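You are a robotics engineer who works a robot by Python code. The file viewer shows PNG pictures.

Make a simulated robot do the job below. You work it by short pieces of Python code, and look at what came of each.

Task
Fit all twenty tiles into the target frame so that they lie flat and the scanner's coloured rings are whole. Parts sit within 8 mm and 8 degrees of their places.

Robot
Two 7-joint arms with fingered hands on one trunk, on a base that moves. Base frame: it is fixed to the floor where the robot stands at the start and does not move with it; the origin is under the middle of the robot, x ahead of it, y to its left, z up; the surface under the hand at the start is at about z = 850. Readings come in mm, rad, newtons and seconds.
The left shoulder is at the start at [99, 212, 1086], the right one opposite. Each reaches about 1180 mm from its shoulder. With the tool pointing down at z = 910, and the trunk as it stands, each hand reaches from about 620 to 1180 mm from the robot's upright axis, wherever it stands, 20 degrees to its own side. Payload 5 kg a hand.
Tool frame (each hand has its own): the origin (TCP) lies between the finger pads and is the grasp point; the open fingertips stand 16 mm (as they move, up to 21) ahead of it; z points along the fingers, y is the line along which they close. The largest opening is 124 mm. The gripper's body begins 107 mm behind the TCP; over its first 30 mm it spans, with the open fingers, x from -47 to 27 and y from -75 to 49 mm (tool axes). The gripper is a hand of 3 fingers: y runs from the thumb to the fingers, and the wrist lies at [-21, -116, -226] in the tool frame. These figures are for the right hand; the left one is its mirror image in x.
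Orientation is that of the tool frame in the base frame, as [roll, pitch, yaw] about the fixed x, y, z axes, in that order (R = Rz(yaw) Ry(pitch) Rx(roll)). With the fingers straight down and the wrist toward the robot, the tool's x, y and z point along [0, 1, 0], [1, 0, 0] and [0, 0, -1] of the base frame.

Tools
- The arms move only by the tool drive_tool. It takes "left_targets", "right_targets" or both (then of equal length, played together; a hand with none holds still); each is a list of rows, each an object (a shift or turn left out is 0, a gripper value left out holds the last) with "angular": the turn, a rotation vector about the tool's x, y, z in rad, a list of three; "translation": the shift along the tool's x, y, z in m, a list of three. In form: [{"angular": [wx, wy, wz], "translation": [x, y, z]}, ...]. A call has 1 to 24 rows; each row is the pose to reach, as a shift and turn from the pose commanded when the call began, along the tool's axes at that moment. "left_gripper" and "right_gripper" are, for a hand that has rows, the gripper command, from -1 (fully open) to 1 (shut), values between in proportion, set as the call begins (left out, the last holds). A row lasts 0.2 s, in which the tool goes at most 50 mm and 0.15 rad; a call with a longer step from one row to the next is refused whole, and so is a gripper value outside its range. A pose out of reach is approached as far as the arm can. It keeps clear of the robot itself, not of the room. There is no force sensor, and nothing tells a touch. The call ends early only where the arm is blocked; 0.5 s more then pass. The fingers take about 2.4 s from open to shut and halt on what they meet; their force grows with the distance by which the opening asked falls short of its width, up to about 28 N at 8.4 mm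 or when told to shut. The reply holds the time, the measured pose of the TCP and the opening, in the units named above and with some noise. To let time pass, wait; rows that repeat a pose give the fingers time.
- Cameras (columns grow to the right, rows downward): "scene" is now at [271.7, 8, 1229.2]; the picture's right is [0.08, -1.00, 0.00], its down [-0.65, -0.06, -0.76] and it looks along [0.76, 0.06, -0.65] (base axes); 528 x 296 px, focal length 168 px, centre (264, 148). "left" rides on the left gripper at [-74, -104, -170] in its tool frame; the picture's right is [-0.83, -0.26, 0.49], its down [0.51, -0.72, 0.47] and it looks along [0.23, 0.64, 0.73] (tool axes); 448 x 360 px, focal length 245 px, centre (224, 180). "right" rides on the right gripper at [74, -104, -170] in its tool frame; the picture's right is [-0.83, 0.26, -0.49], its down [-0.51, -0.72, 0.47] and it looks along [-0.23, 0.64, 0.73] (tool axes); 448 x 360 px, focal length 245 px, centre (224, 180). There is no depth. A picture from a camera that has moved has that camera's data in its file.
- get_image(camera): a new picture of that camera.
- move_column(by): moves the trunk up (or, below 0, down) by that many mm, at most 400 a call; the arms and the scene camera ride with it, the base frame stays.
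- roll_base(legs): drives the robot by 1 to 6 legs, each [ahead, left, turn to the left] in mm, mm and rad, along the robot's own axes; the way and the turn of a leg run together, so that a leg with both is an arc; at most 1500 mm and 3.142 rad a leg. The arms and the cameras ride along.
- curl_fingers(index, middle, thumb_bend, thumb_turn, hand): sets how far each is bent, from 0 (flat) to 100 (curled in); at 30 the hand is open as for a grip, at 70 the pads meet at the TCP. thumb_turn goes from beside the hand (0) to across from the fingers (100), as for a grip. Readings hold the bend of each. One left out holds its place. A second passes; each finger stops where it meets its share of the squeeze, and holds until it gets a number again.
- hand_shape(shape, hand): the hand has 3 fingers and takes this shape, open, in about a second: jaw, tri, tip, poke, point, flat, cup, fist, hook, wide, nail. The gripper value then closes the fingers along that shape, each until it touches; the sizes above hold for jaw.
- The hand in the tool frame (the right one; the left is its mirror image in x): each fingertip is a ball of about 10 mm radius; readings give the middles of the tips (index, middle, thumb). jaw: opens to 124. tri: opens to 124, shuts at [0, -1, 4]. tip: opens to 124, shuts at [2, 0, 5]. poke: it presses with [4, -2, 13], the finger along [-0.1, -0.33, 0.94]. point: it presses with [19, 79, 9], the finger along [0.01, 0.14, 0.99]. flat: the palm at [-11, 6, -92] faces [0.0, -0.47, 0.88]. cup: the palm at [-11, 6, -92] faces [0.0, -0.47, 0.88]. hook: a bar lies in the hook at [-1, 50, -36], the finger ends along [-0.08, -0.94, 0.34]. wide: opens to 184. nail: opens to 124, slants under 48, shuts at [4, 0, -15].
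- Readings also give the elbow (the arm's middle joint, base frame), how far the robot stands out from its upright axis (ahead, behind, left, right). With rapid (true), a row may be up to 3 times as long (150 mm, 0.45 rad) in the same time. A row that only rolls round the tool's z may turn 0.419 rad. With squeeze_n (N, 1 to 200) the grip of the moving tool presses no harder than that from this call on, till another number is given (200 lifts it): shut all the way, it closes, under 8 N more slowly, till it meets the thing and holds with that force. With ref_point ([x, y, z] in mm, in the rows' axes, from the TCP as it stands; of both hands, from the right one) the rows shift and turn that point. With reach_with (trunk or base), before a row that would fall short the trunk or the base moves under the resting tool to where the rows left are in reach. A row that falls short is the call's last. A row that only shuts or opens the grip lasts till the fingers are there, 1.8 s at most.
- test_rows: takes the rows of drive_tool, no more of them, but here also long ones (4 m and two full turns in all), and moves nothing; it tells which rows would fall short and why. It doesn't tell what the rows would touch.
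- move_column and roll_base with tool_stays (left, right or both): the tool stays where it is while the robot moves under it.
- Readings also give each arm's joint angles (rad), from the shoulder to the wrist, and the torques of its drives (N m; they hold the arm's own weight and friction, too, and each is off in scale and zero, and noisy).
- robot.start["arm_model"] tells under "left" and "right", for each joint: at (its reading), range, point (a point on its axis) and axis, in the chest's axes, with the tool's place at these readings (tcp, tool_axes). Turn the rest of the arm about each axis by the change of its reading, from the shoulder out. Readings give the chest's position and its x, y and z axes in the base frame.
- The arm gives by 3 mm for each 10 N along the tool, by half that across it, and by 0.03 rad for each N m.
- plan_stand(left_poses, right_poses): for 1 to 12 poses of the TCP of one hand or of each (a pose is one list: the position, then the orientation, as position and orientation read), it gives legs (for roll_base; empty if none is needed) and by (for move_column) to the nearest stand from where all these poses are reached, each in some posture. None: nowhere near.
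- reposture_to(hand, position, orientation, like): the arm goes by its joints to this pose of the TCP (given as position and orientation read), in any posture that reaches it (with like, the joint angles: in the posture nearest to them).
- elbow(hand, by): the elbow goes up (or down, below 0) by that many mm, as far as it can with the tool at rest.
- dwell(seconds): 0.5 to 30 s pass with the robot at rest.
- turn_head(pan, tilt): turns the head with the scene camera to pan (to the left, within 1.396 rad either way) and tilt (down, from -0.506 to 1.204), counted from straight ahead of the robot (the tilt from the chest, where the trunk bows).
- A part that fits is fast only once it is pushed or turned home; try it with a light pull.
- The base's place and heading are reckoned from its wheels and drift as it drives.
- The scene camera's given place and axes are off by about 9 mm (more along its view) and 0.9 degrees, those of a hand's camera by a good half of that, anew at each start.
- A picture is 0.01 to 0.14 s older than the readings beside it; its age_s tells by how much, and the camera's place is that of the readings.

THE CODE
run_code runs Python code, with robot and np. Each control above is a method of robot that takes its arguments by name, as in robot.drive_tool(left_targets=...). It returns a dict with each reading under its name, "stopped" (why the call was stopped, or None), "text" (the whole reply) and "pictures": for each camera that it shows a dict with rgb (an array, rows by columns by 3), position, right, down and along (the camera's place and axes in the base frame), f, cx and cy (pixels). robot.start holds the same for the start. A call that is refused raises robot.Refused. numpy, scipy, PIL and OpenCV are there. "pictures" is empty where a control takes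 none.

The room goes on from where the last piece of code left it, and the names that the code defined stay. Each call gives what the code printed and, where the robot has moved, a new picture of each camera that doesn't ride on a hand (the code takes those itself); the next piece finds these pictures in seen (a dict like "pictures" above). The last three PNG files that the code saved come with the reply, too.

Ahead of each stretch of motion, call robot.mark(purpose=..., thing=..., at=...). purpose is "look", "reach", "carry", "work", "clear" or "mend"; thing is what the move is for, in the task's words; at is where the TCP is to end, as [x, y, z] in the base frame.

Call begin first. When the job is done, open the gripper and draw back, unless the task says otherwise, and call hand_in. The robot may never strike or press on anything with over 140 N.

Request:
begin()

```text
The code runs in /workdir/runs/start0.
clock: 0.0
left_position: [684.5, 374.7, 1117.5]
left_orientation: [3.141, -0.001, 1.572]
left_opening: 123.6
left_shape: jaw
left_bend: [30.0, 30.0, 30.0, 97.0]
left_fingertips: [[-9.5, 71.8, 4.0], [16.5, 71.1, 5.5], [0.4, -71.4, 2.2]]
left_joint angles: [1.754, 0.915, -0.302, 1.976, 1.103, -2.011, 0.559]
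left_joint torques: [26.96, 12.28, 8.46, 3.54, -1.3, 1.91, -0.23]
left_elbow: [385.3, 582.5, 988.3]
right_position: [648.7, -215.9, 1143.3]
right_orientation: [3.139, -0.001, 1.571]
right_opening: 123.7
right_shape: jaw
right_bend: [30.0, 30.0, 30.0, 97.0]
right_fingertips: [[9.3, 70.8, 4.0], [-16.5, 72.7, 4.7], [0.0, -71.9, 0.9]]
right_joint angles: [2.094, 0.85, -0.712, 2.105, -1.883, 1.998, -2.166]
right_joint torques: [31.06, 0.55, 13.89, -1.57, -0.94, -0.77, 0.29]
right_elbow: [433.9, -556.2, 1077.9]
trunk travel left (down, up): [-275.0, 288.0]
robot x, y, heading: [3.1, -1.5, -0.002]
stands out: [781.0, 297.0, 681.0, 650.0]
chest position: [83.5, 0.9, 1098.2]
chest axes: [[0.8074, 0.0, -0.59], [0.0, 1.0, 0.0], [0.59, 0.0, 0.8074]]
head pan, tilt: [0.086, 0.71]
at 0 s; pictures: scene
```

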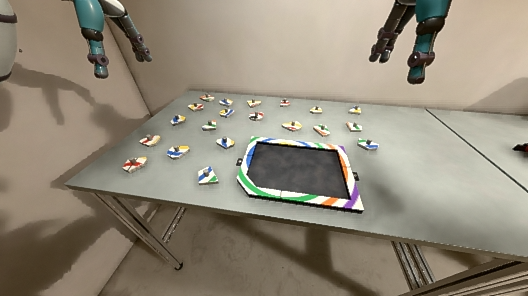

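```python
import numpy as np, cv2, os, json
from PIL import Image
print(os.getcwd())
print(robot.start.keys())
print(robot.start['arm_model'])
def save(img,name,scale=1):
    im=Image.fromarray(img)
    if scale!=1: im=im.resize((int(im.width*scale),int(im.height*scale)),Image.LANCZOS)
    im.save(name)
P={}
for c in ['scene','left','right']:
    r=robot.get_image(camera=c)
    p=r['pictures'][c]
    P[c]=p
    print(c,{k:v for k,v in p.items() if k!='rgb'})
    save(p['rgb'],f'{c}0.png',3)
print(r['text'])
```

```text
/workdir/runs/start0
dict_keys(['stopped', 'text', 'clock', 'left_position', 'left_orientation', 'left_opening', 'left_shape', 'left_bend', 'left_fingertips', 'left_joint angles', 'left_joint torques', 'left_elbow', 'right_position', 'right_orientation', 'right_opening', 'right_shape', 'right_bend', 'right_fingertips', 'right_joint angles', 'right_joint torques', 'right_elbow', 'trunk travel left (down, up)', 'robot x, y, heading', 'stands out', 'chest position', 'chest axes', 'head pan, tilt', 'pictures', 'arm_model'])
{'left': {'at': [1.75475, 0.91368, -0.30194, 1.97571, 1.10322, -2.0101, 0.55763], 'range': [[-1.15192, 2.96706], [-0.40143, 2.56563], [-2.56563, 2.56563], [0.03491, 2.51327], [-2.86234, 2.86234], [-2.00713, 2.00713], [-3.00197, 3.00197]], 'point': [[20.0, 127.9, 0.0], [20.0, 211.7, 0.0], [106.2, 325.4, 16.0], [309.3, 584.0, 88.7], [303.9, 539.9, 227.5], [248.6, 396.1, 485.3], [301.2, 396.1, 469.3]], 'axis': [[0.0, -1.0, 0.0], [-0.1828, 0.0, 0.9831], [-0.6005, -0.7918, -0.1117], [0.7976, -0.5832, -0.1541], [0.1842, 0.4789, -0.8583], [-0.1533, -0.8486, -0.5063], [-0.957, -0.0001, 0.29]], 'slides': [False, False, False, False, False, False, False], 'tcp': [475.1, 374.8, 371.5], 'tool_axes': [[-0.0002, 1.0, -0.0002], [0.8076, 0.0003, 0.5898],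 [0.5898, 0.0, -0.8076]]}, 'right': {'at': [2.09352, 0.85032, -0.71262, 2.10522, -1.88373, 1.99858, -2.16508], 'range': [[-1.15192, 2.96706], [-0.40143, 2.56563], [-2.56563, 2.56563], [0.03491, 2.51327], [-2.86234, 2.86234], [-2.00713, 2.00713], [-3.00197, 3.00197]], 'point': [[20.0, -128.0, 0.0], [20.0, -211.7, 0.0], [102.0, -319.6, 47.3], [295.2, -555.7, 190.0], [278.4, -464.5, 302.5], [203.3, -238.1, 484.9], [256.0, -238.1, 469.0]], 'axis': [[0.0, -1.0, 0.0], [0.4993, 0.0, -0.8664], [0.5717, -0.7514, 0.3294], [-0.8191, -0.4993, 0.2825], [-0.25, 0.754, 0.6075], [-0.2391, 0.5599, -0.7933], [0.9574, -0.0002, -0.2887]], 'slides': [False, False, False, False, False, False, False], 'tcp': [430.0, -216.8, 371.4], 'tool_axes': [[0.0002, 1.0, -0.0001], [0.8067, -0.0001, 0.5909], [0.5909, -0.0002, -0.8067]]}}
scene {'position': array([ 271.7,    8. , 1229.2]), 'right': array([ 0.0849, -0.9964,  0.    ]), 'down': array([-0.6501, -0.0554, -0.7578]), 'along': array([ 0.7551,  0.0644, -0.6524]), 'f': 167.9, 'cx': 264.0, 'cy': 148.0, 'age_s': 0.055}
left {'position': array([ 581.5,  300.9, 1287.4]), 'right': array([-0.2631, -0.8299, -0.4919]), 'down': array([-0.7218,  0.5077, -0.4703]), 'along': array([ 0.6401,  0.2313, -0.7327]), 'f': 244.7, 'cx': 224.0, 'cy': 180.0, 'age_s': 0.04}
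right {'position': array([ 544.2, -144. , 1314.7]), 'right': array([ 0.261 , -0.8303,  0.4924]), 'down': array([-0.721 , -0.5069, -0.4725]), 'along': array([ 0.6419, -0.2317, -0.7309]), 'f': 244.7, 'cx': 224.0, 'cy': 180.0, 'age_s': 0.044}
taken
at 0 s; pictures: scene0.png, left0.png, right0.png
```

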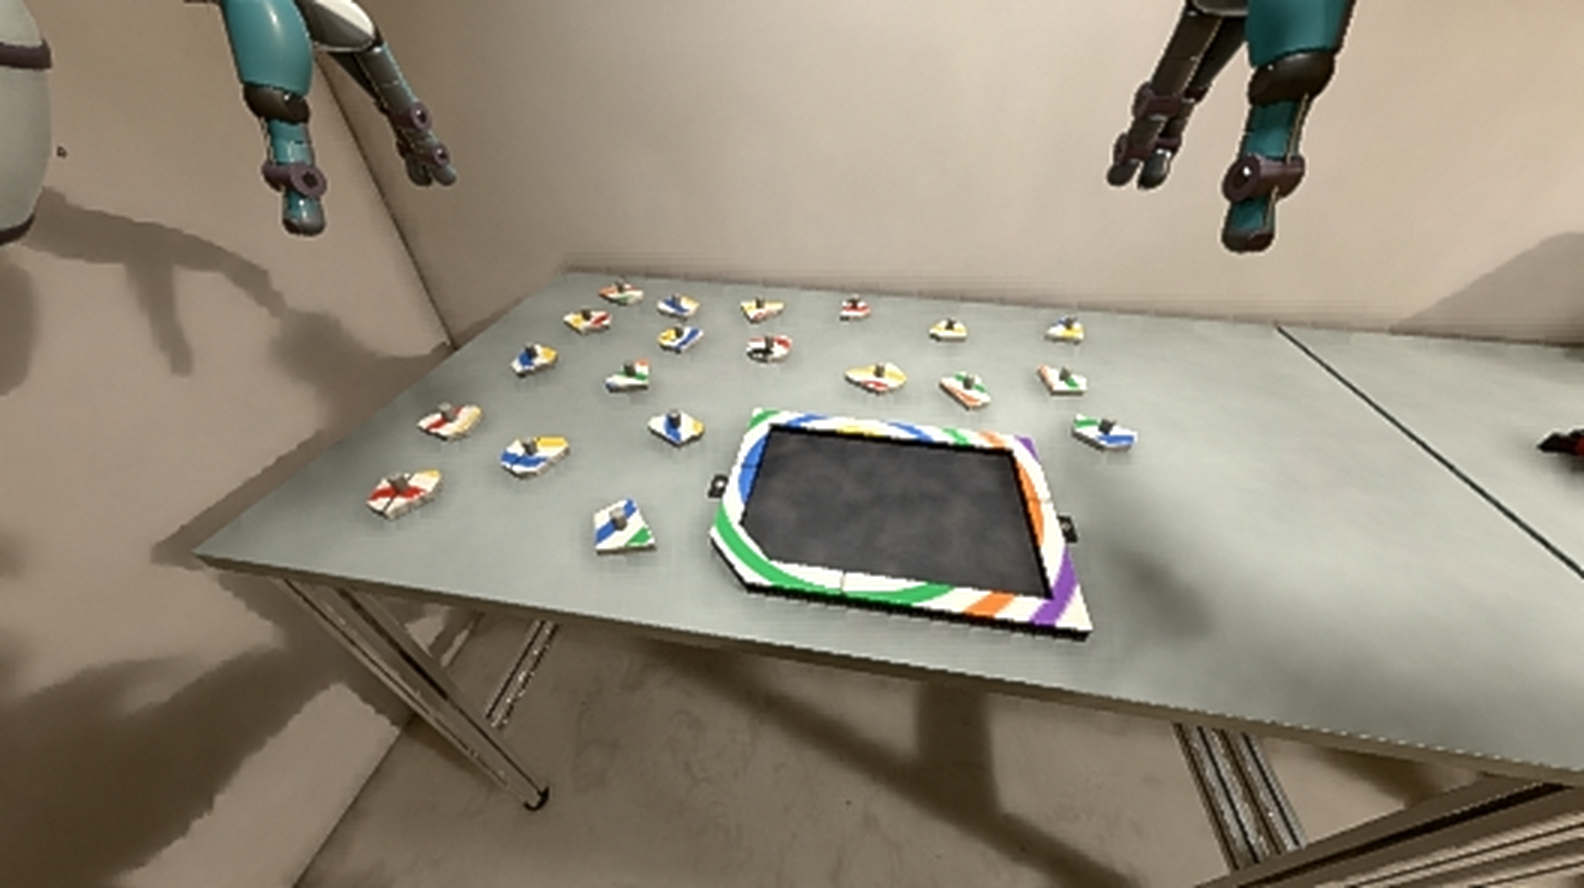

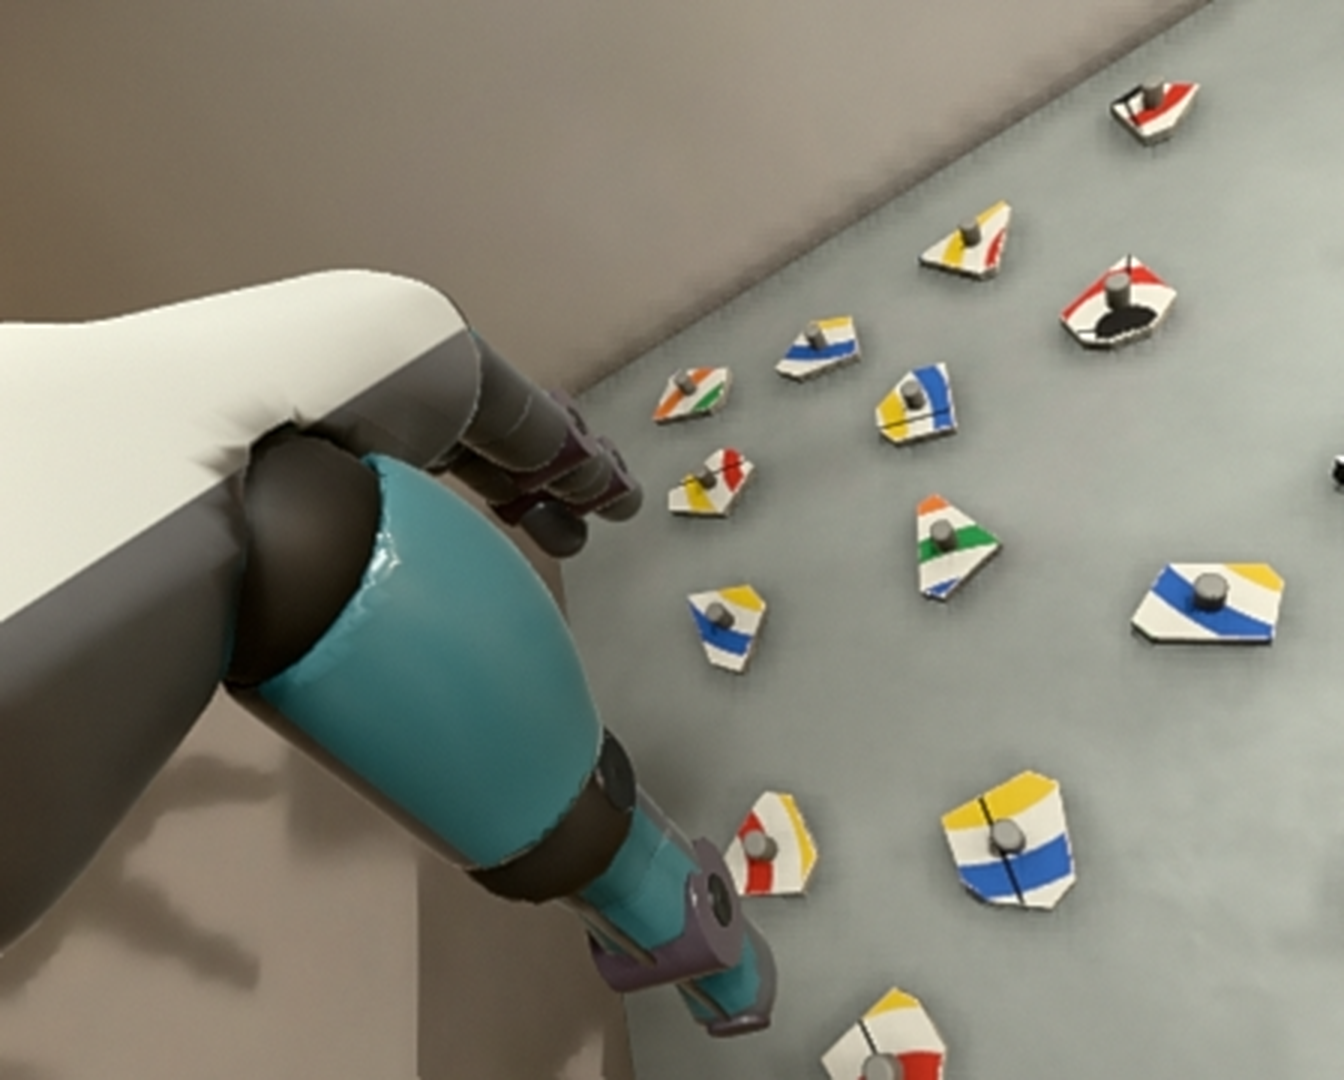

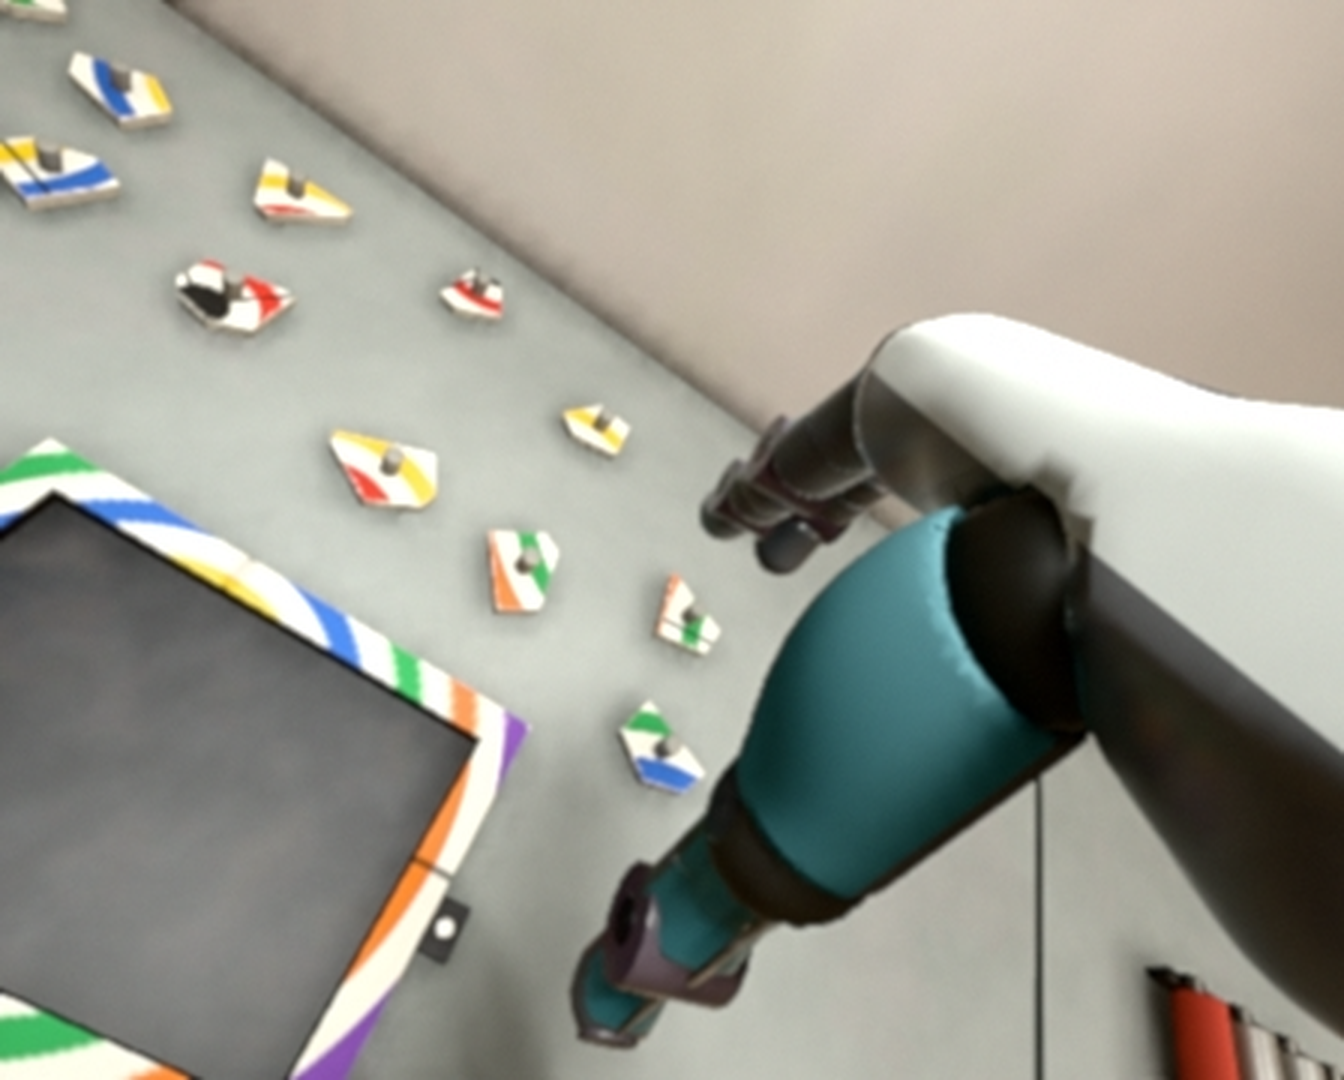

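```python
import time,datetime,pickle
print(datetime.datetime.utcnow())
def grab(c,n=6):
    ims=[];ps=[]
    for i in range(n):
        r=robot.get_image(camera=c); p=r['pictures'][c]; ims.append(p['rgb'].astype(np.float32)); ps.append(p)
    q={k:np.mean([np.array(p[k],float) for p in ps],0) for k in ['position','right','down','along','f','cx','cy']}
    q['rgb']=np.mean(ims,0); q['cam']=c
    q['r']={k:v for k,v in r.items() if k not in('pictures','text')}
    return q
def proj(p,X):
    d=np.asarray(X,float)-p['position']
    z=d@p['along']
    return np.stack([p['cx']+p['f']*(d@p['right'])/z,p['cy']+p['f']*(d@p['down'])/z],-1)
def back(p,uv,z):
    uv=np.asarray(uv,float)
    d=((uv[...,0:1]-p['cx'])/p['f'])*p['right']+((uv[...,1:2]-p['cy'])/p['f'])*p['down']+p['along']
    t=(z-p['position'][2])/d[...,2:3]
    return p['position']+t*d
def rect(p,x0,x1,y0,y1,z,s=1.5):
    xs=x1-(np.arange(int((x1-x0)*s))+.5)/s; ys=y1-(np.arange(int((y1-y0)*s))+.5)/s
    X,Y=np.meshgrid(xs,ys,indexing='ij')
    W=np.stack([X,Y,np.full_like(X,z)],-1)
    uv=proj(p,W).astype(np.float32)-0.5
    im=cv2.remap(p['rgb'].astype(np.float32),uv[...,0],uv[...,1],cv2.INTER_CUBIC)
    im[((W-p['position'])@p['along'])<0]=0
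    return np.clip(im,0,255).astype(np.uint8)
V={}
for c in ['scene','left','right']:
    V[c+'0']=grab(c,8)
    save(rect(V[c+'0'],450,1250,-400,700,860,1.4),f'{c}_r.png')
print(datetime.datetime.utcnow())
```

```text
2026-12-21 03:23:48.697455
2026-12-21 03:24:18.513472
at 0 s; pictures: scene_r.png, left_r.png, right_r.png
```

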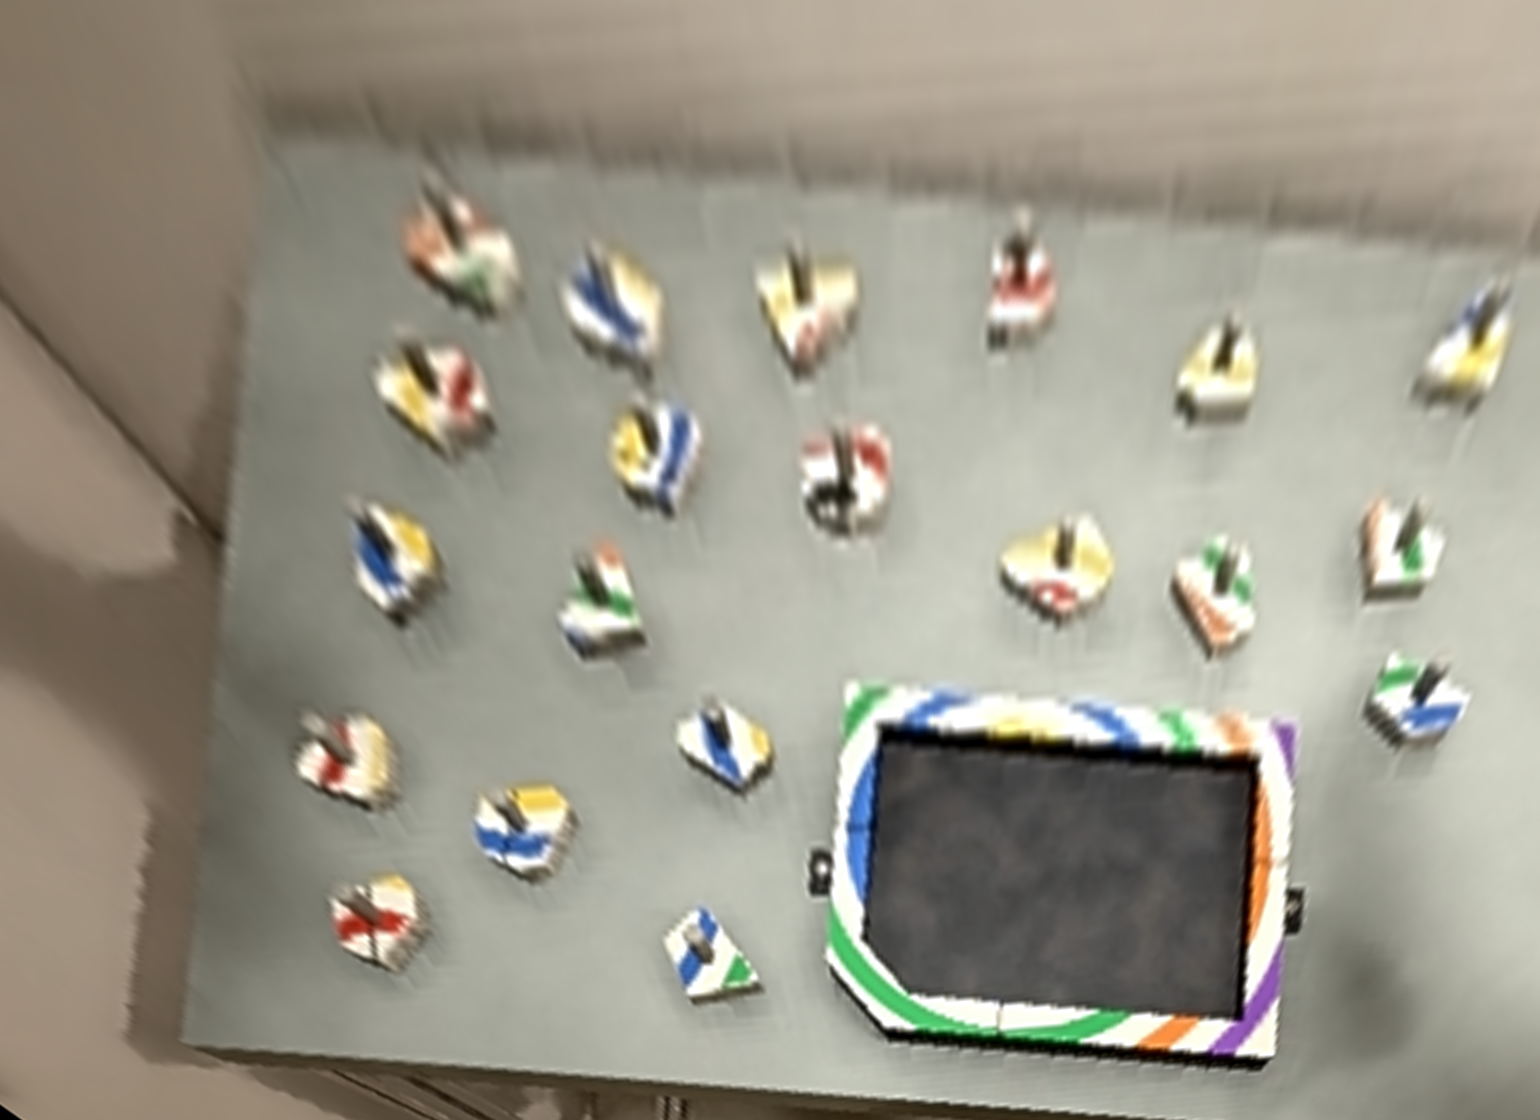

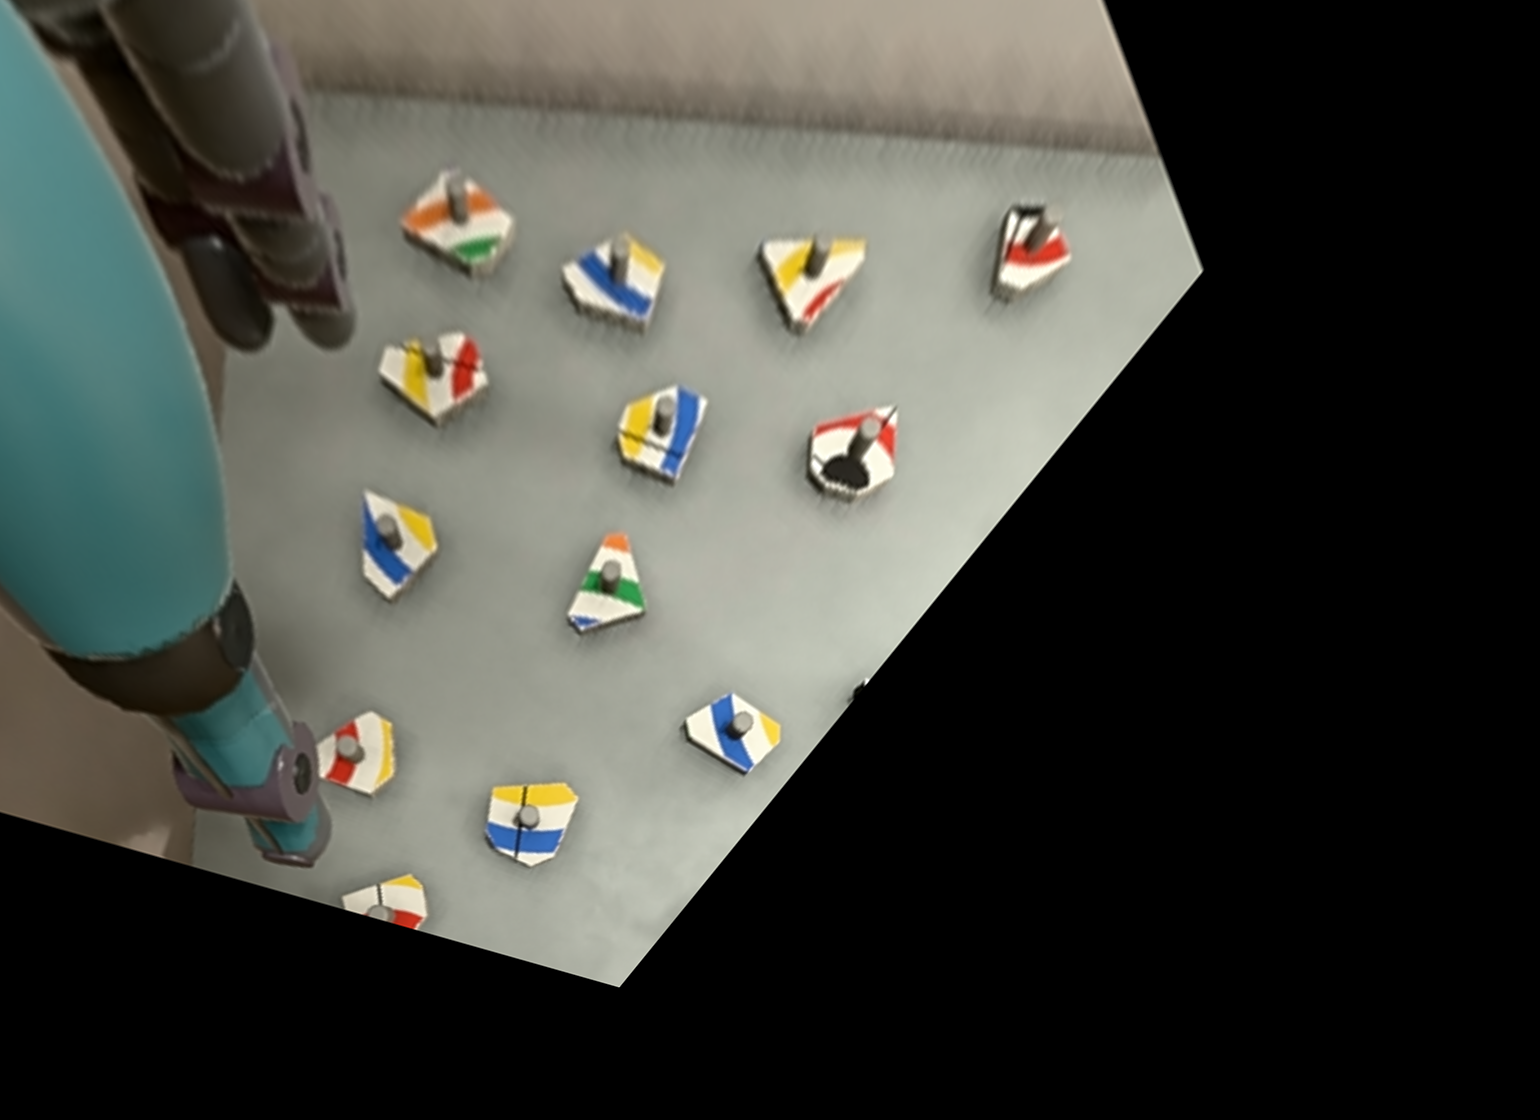

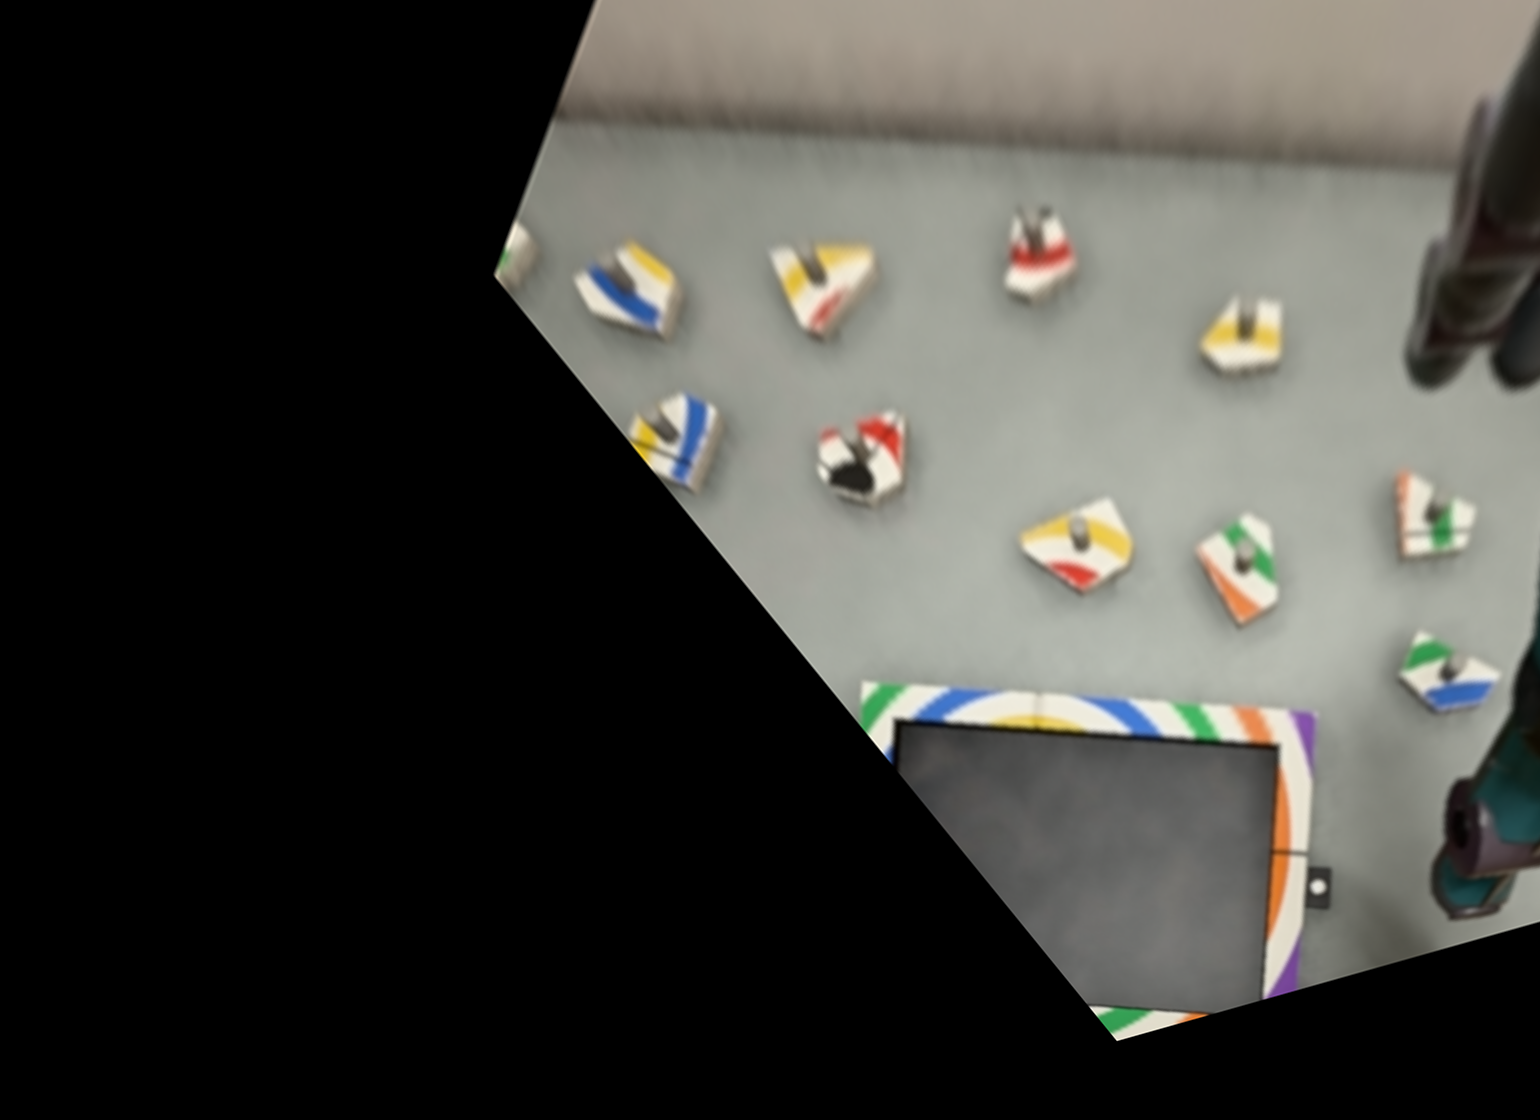

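```python
T0={ 'a':(457,220),'b':(617,280),'c':(815,272),'d':(1032,250),'e':(1243,335),'f':(1470,330),'g':(435,375),'h':(662,432),'i':(857,452),'j':(1078,545),'k':(1242,567),'l':(1435,520),'m':(1448,675),'n':(395,545),'o':(608,590),'p':(735,733),'q':(352,755),'r':(530,822),'s':(383,915),'t':(712,958)}
T0={k:np.array([1250-v[1]/1.4,700-v[0]/1.4]) for k,v in T0.items()}
for k,v in T0.items(): print(k,v.round())
def sheet(ims,cols,labels=None):
    h,w=ims[0].shape[:2]
    rows=(len(ims)+cols-1)//cols
    S=np.zeros((rows*h,cols*w,3),np.uint8)
    for i,im in enumerate(ims):
        im=np.ascontiguousarray(im)
        if labels: cv2.putText(im,labels[i],(4,20),cv2.FONT_HERSHEY_SIMPLEX,0.7,(255,0,255),2)
        S[i//cols*h:(i//cols+1)*h,i%cols*w:(i%cols+1)*w]=im
    return S
best={'a':'left0','b':'left0','c':'left0','d':'left0','e':'right0','f':'scene0','g':'left0','h':'left0','i':'left0','j':'right0','k':'right0','l':'right0','m':'right0','n':'left0','o':'left0','p':'left0','q':'left0','r':'left0','s':'scene0','t':'scene0'}
ims=[rect(V[best[k]],v[0]-50,v[0]+50,v[1]-50,v[1]+50,860,3) for k,v in T0.items()]
save(sheet(ims,5,list(T0)),'tiles.png')
im=V['left0']['rgb'][170:330,290:448].astype(np.uint8)
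Image.fromarray(im).resize((158*8,160*8),Image.NEAREST).save('z.png')
im=V['scene0']['rgb'][125:220,190:375].astype(np.uint8)
Image.fromarray(im).resize((185*8,95*8),Image.NEAREST).save('z2.png')
```

```text
a [1093.  374.]
b [1050.  259.]
c [1056.  118.]
d [1071.  -37.]
e [1011. -188.]
f [1014. -350.]
g [982. 389.]
h [941. 227.]
i [927.  88.]
j [861. -70.]
k [ 845. -187.]
l [ 879. -325.]
m [ 768. -334.]
n [861. 418.]
o [829. 266.]
p [726. 175.]
q [711. 449.]
r [663. 321.]
s [596. 426.]
t [566. 191.]
at 0 s; pictures: tiles.png, z.png, z2.png
```

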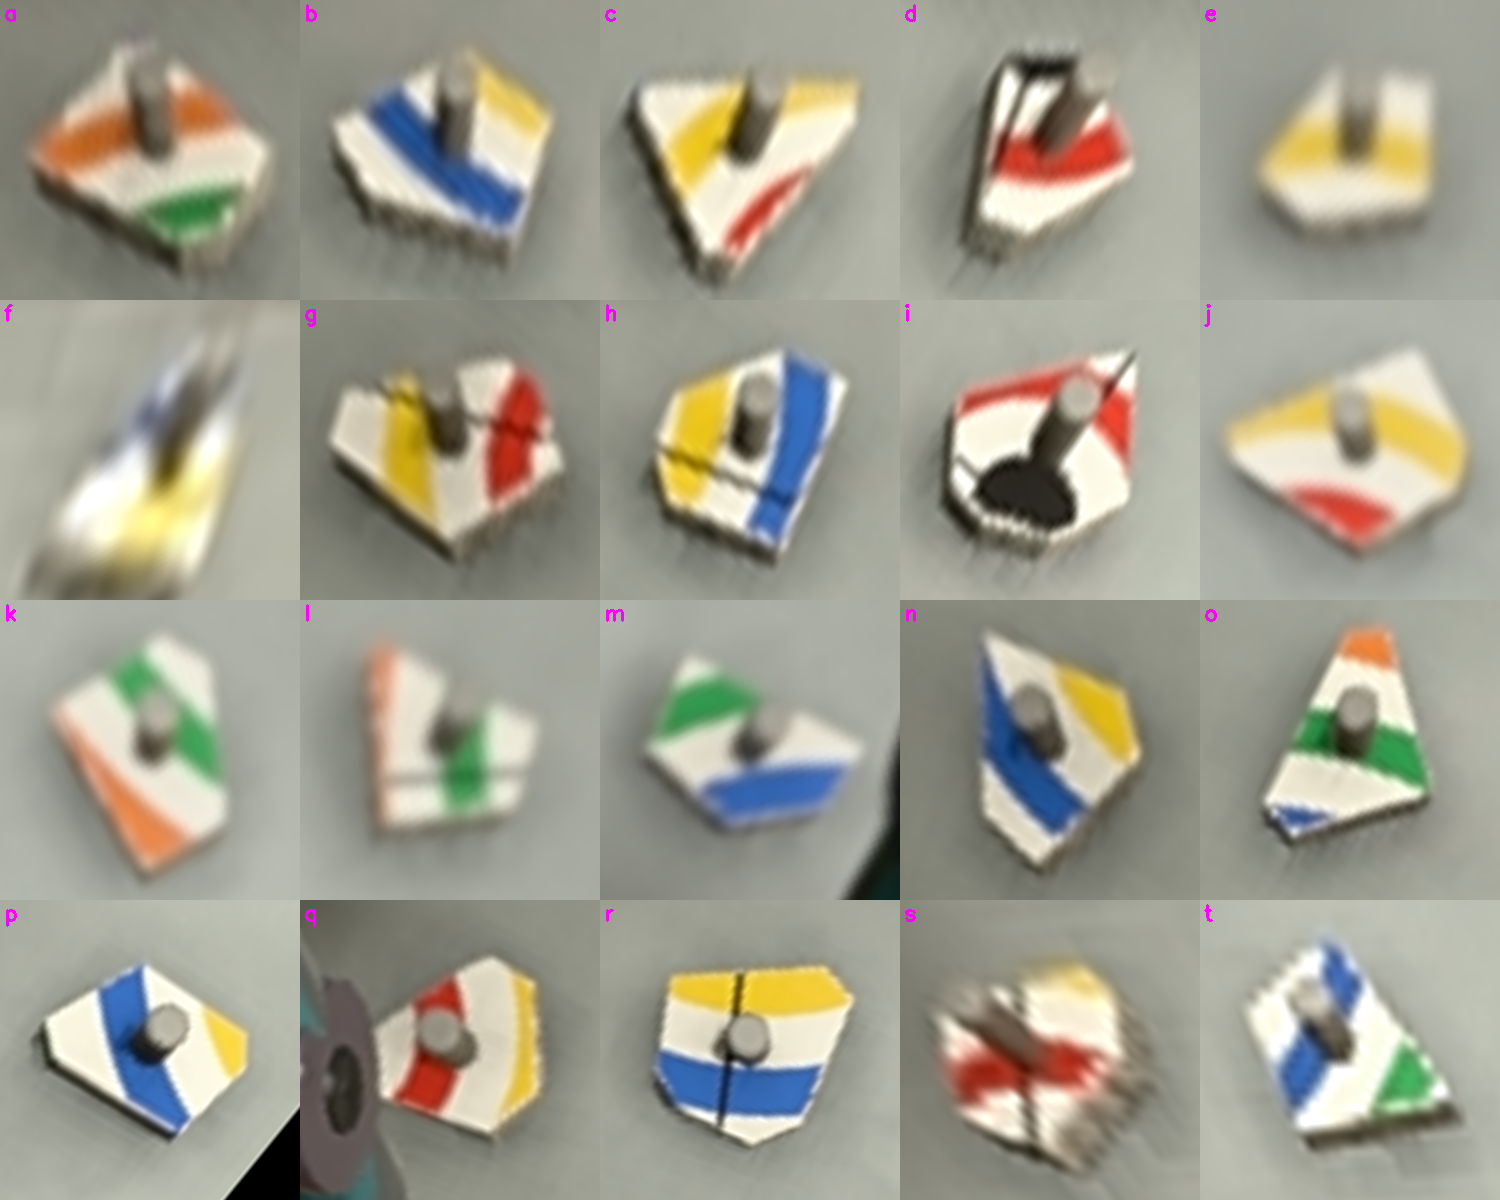

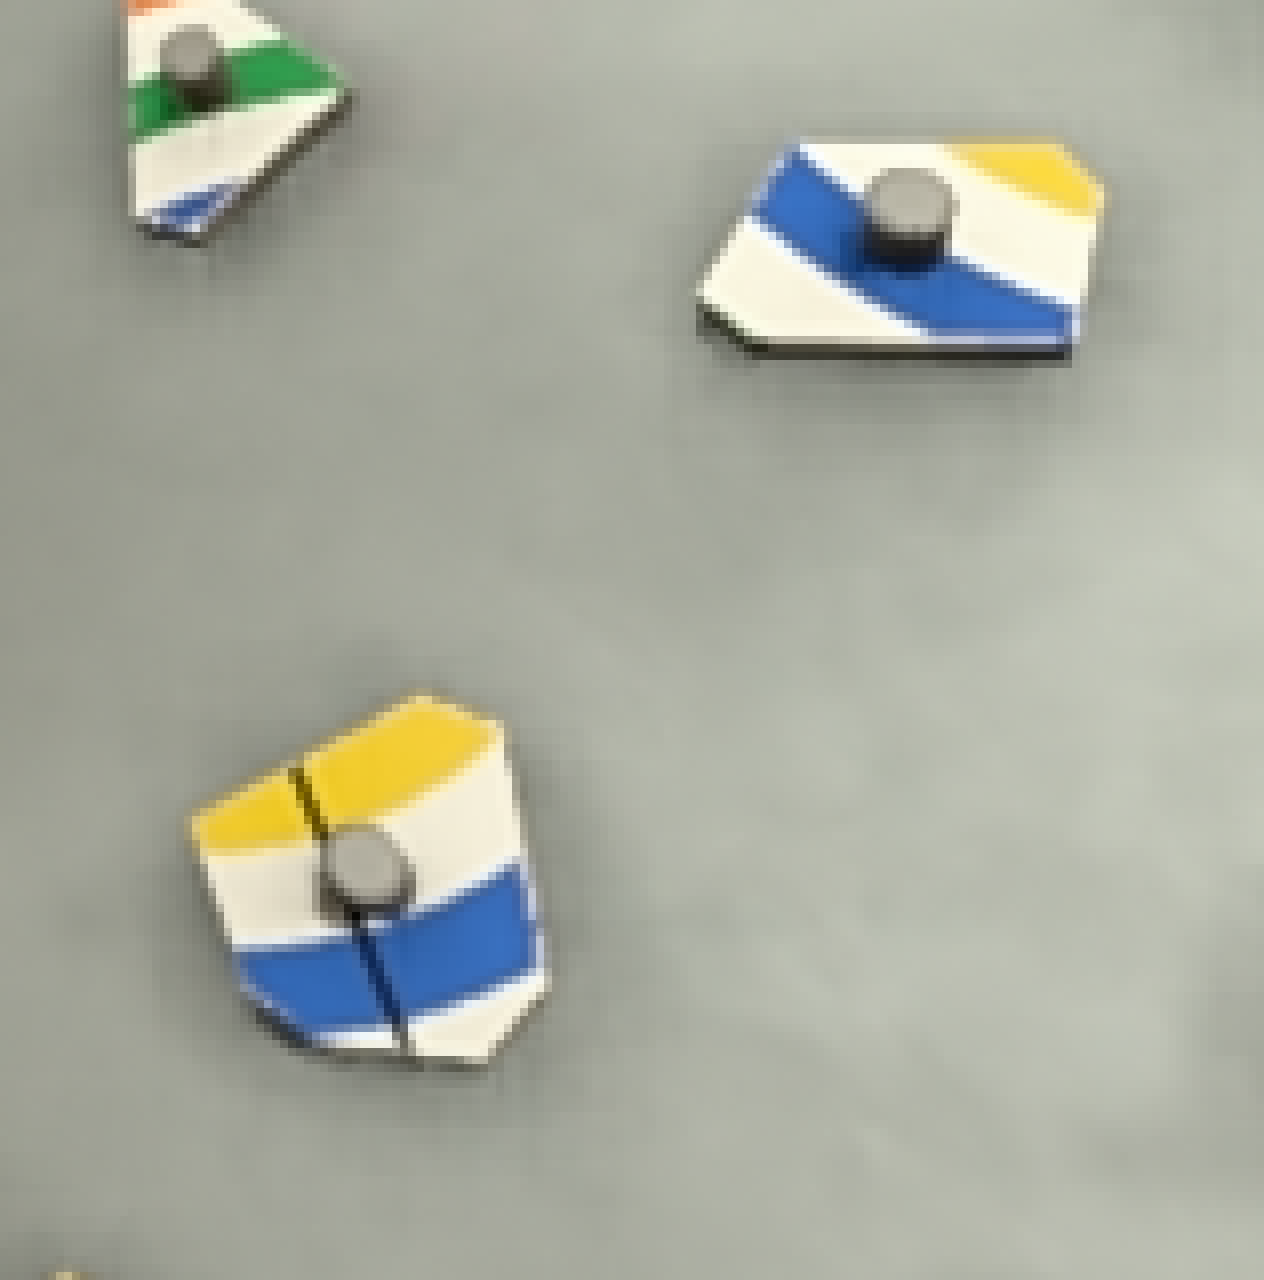

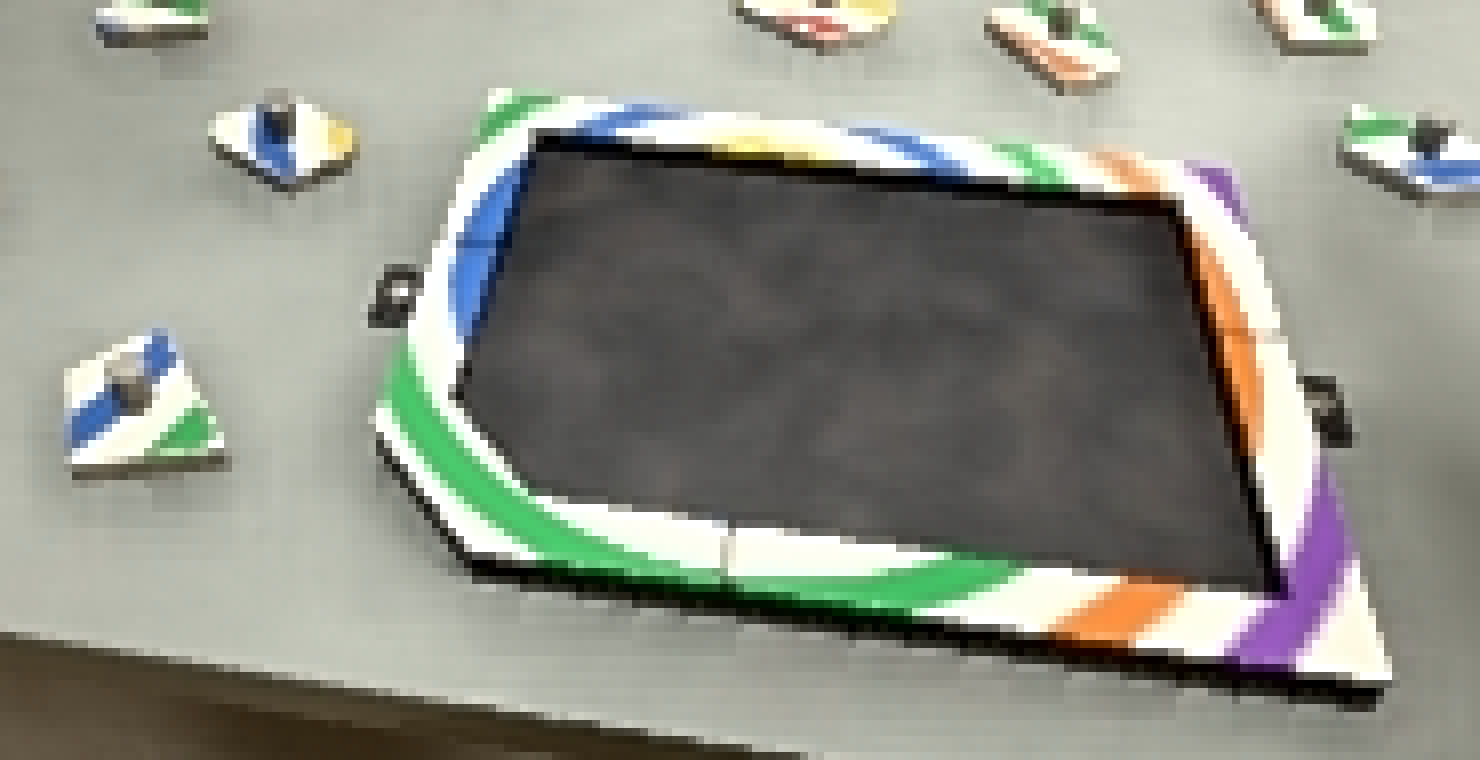

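```python
import sys,shutil,scipy
print(os.cpu_count(),sys.version,scipy.__version__,cv2.__version__,np.__version__)
for m in ['numba','torch','jax','matplotlib','shapely','skimage']:
    try: __import__(m); print(m,'ok')
    except Exception as e: print(m,'no')
save(rect(V['scene0'],470,790,-270,140,860,3.5),'f1.png')
save(rect(V['right0'],470,790,-270,140,860,3.5),'f2.png')
```

```text
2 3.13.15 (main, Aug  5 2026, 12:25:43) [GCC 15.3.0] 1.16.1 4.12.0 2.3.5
numba no
torch no
jax no
matplotlib no
shapely no
skimage no
at 0 s; pictures: f1.png, f2.png
```

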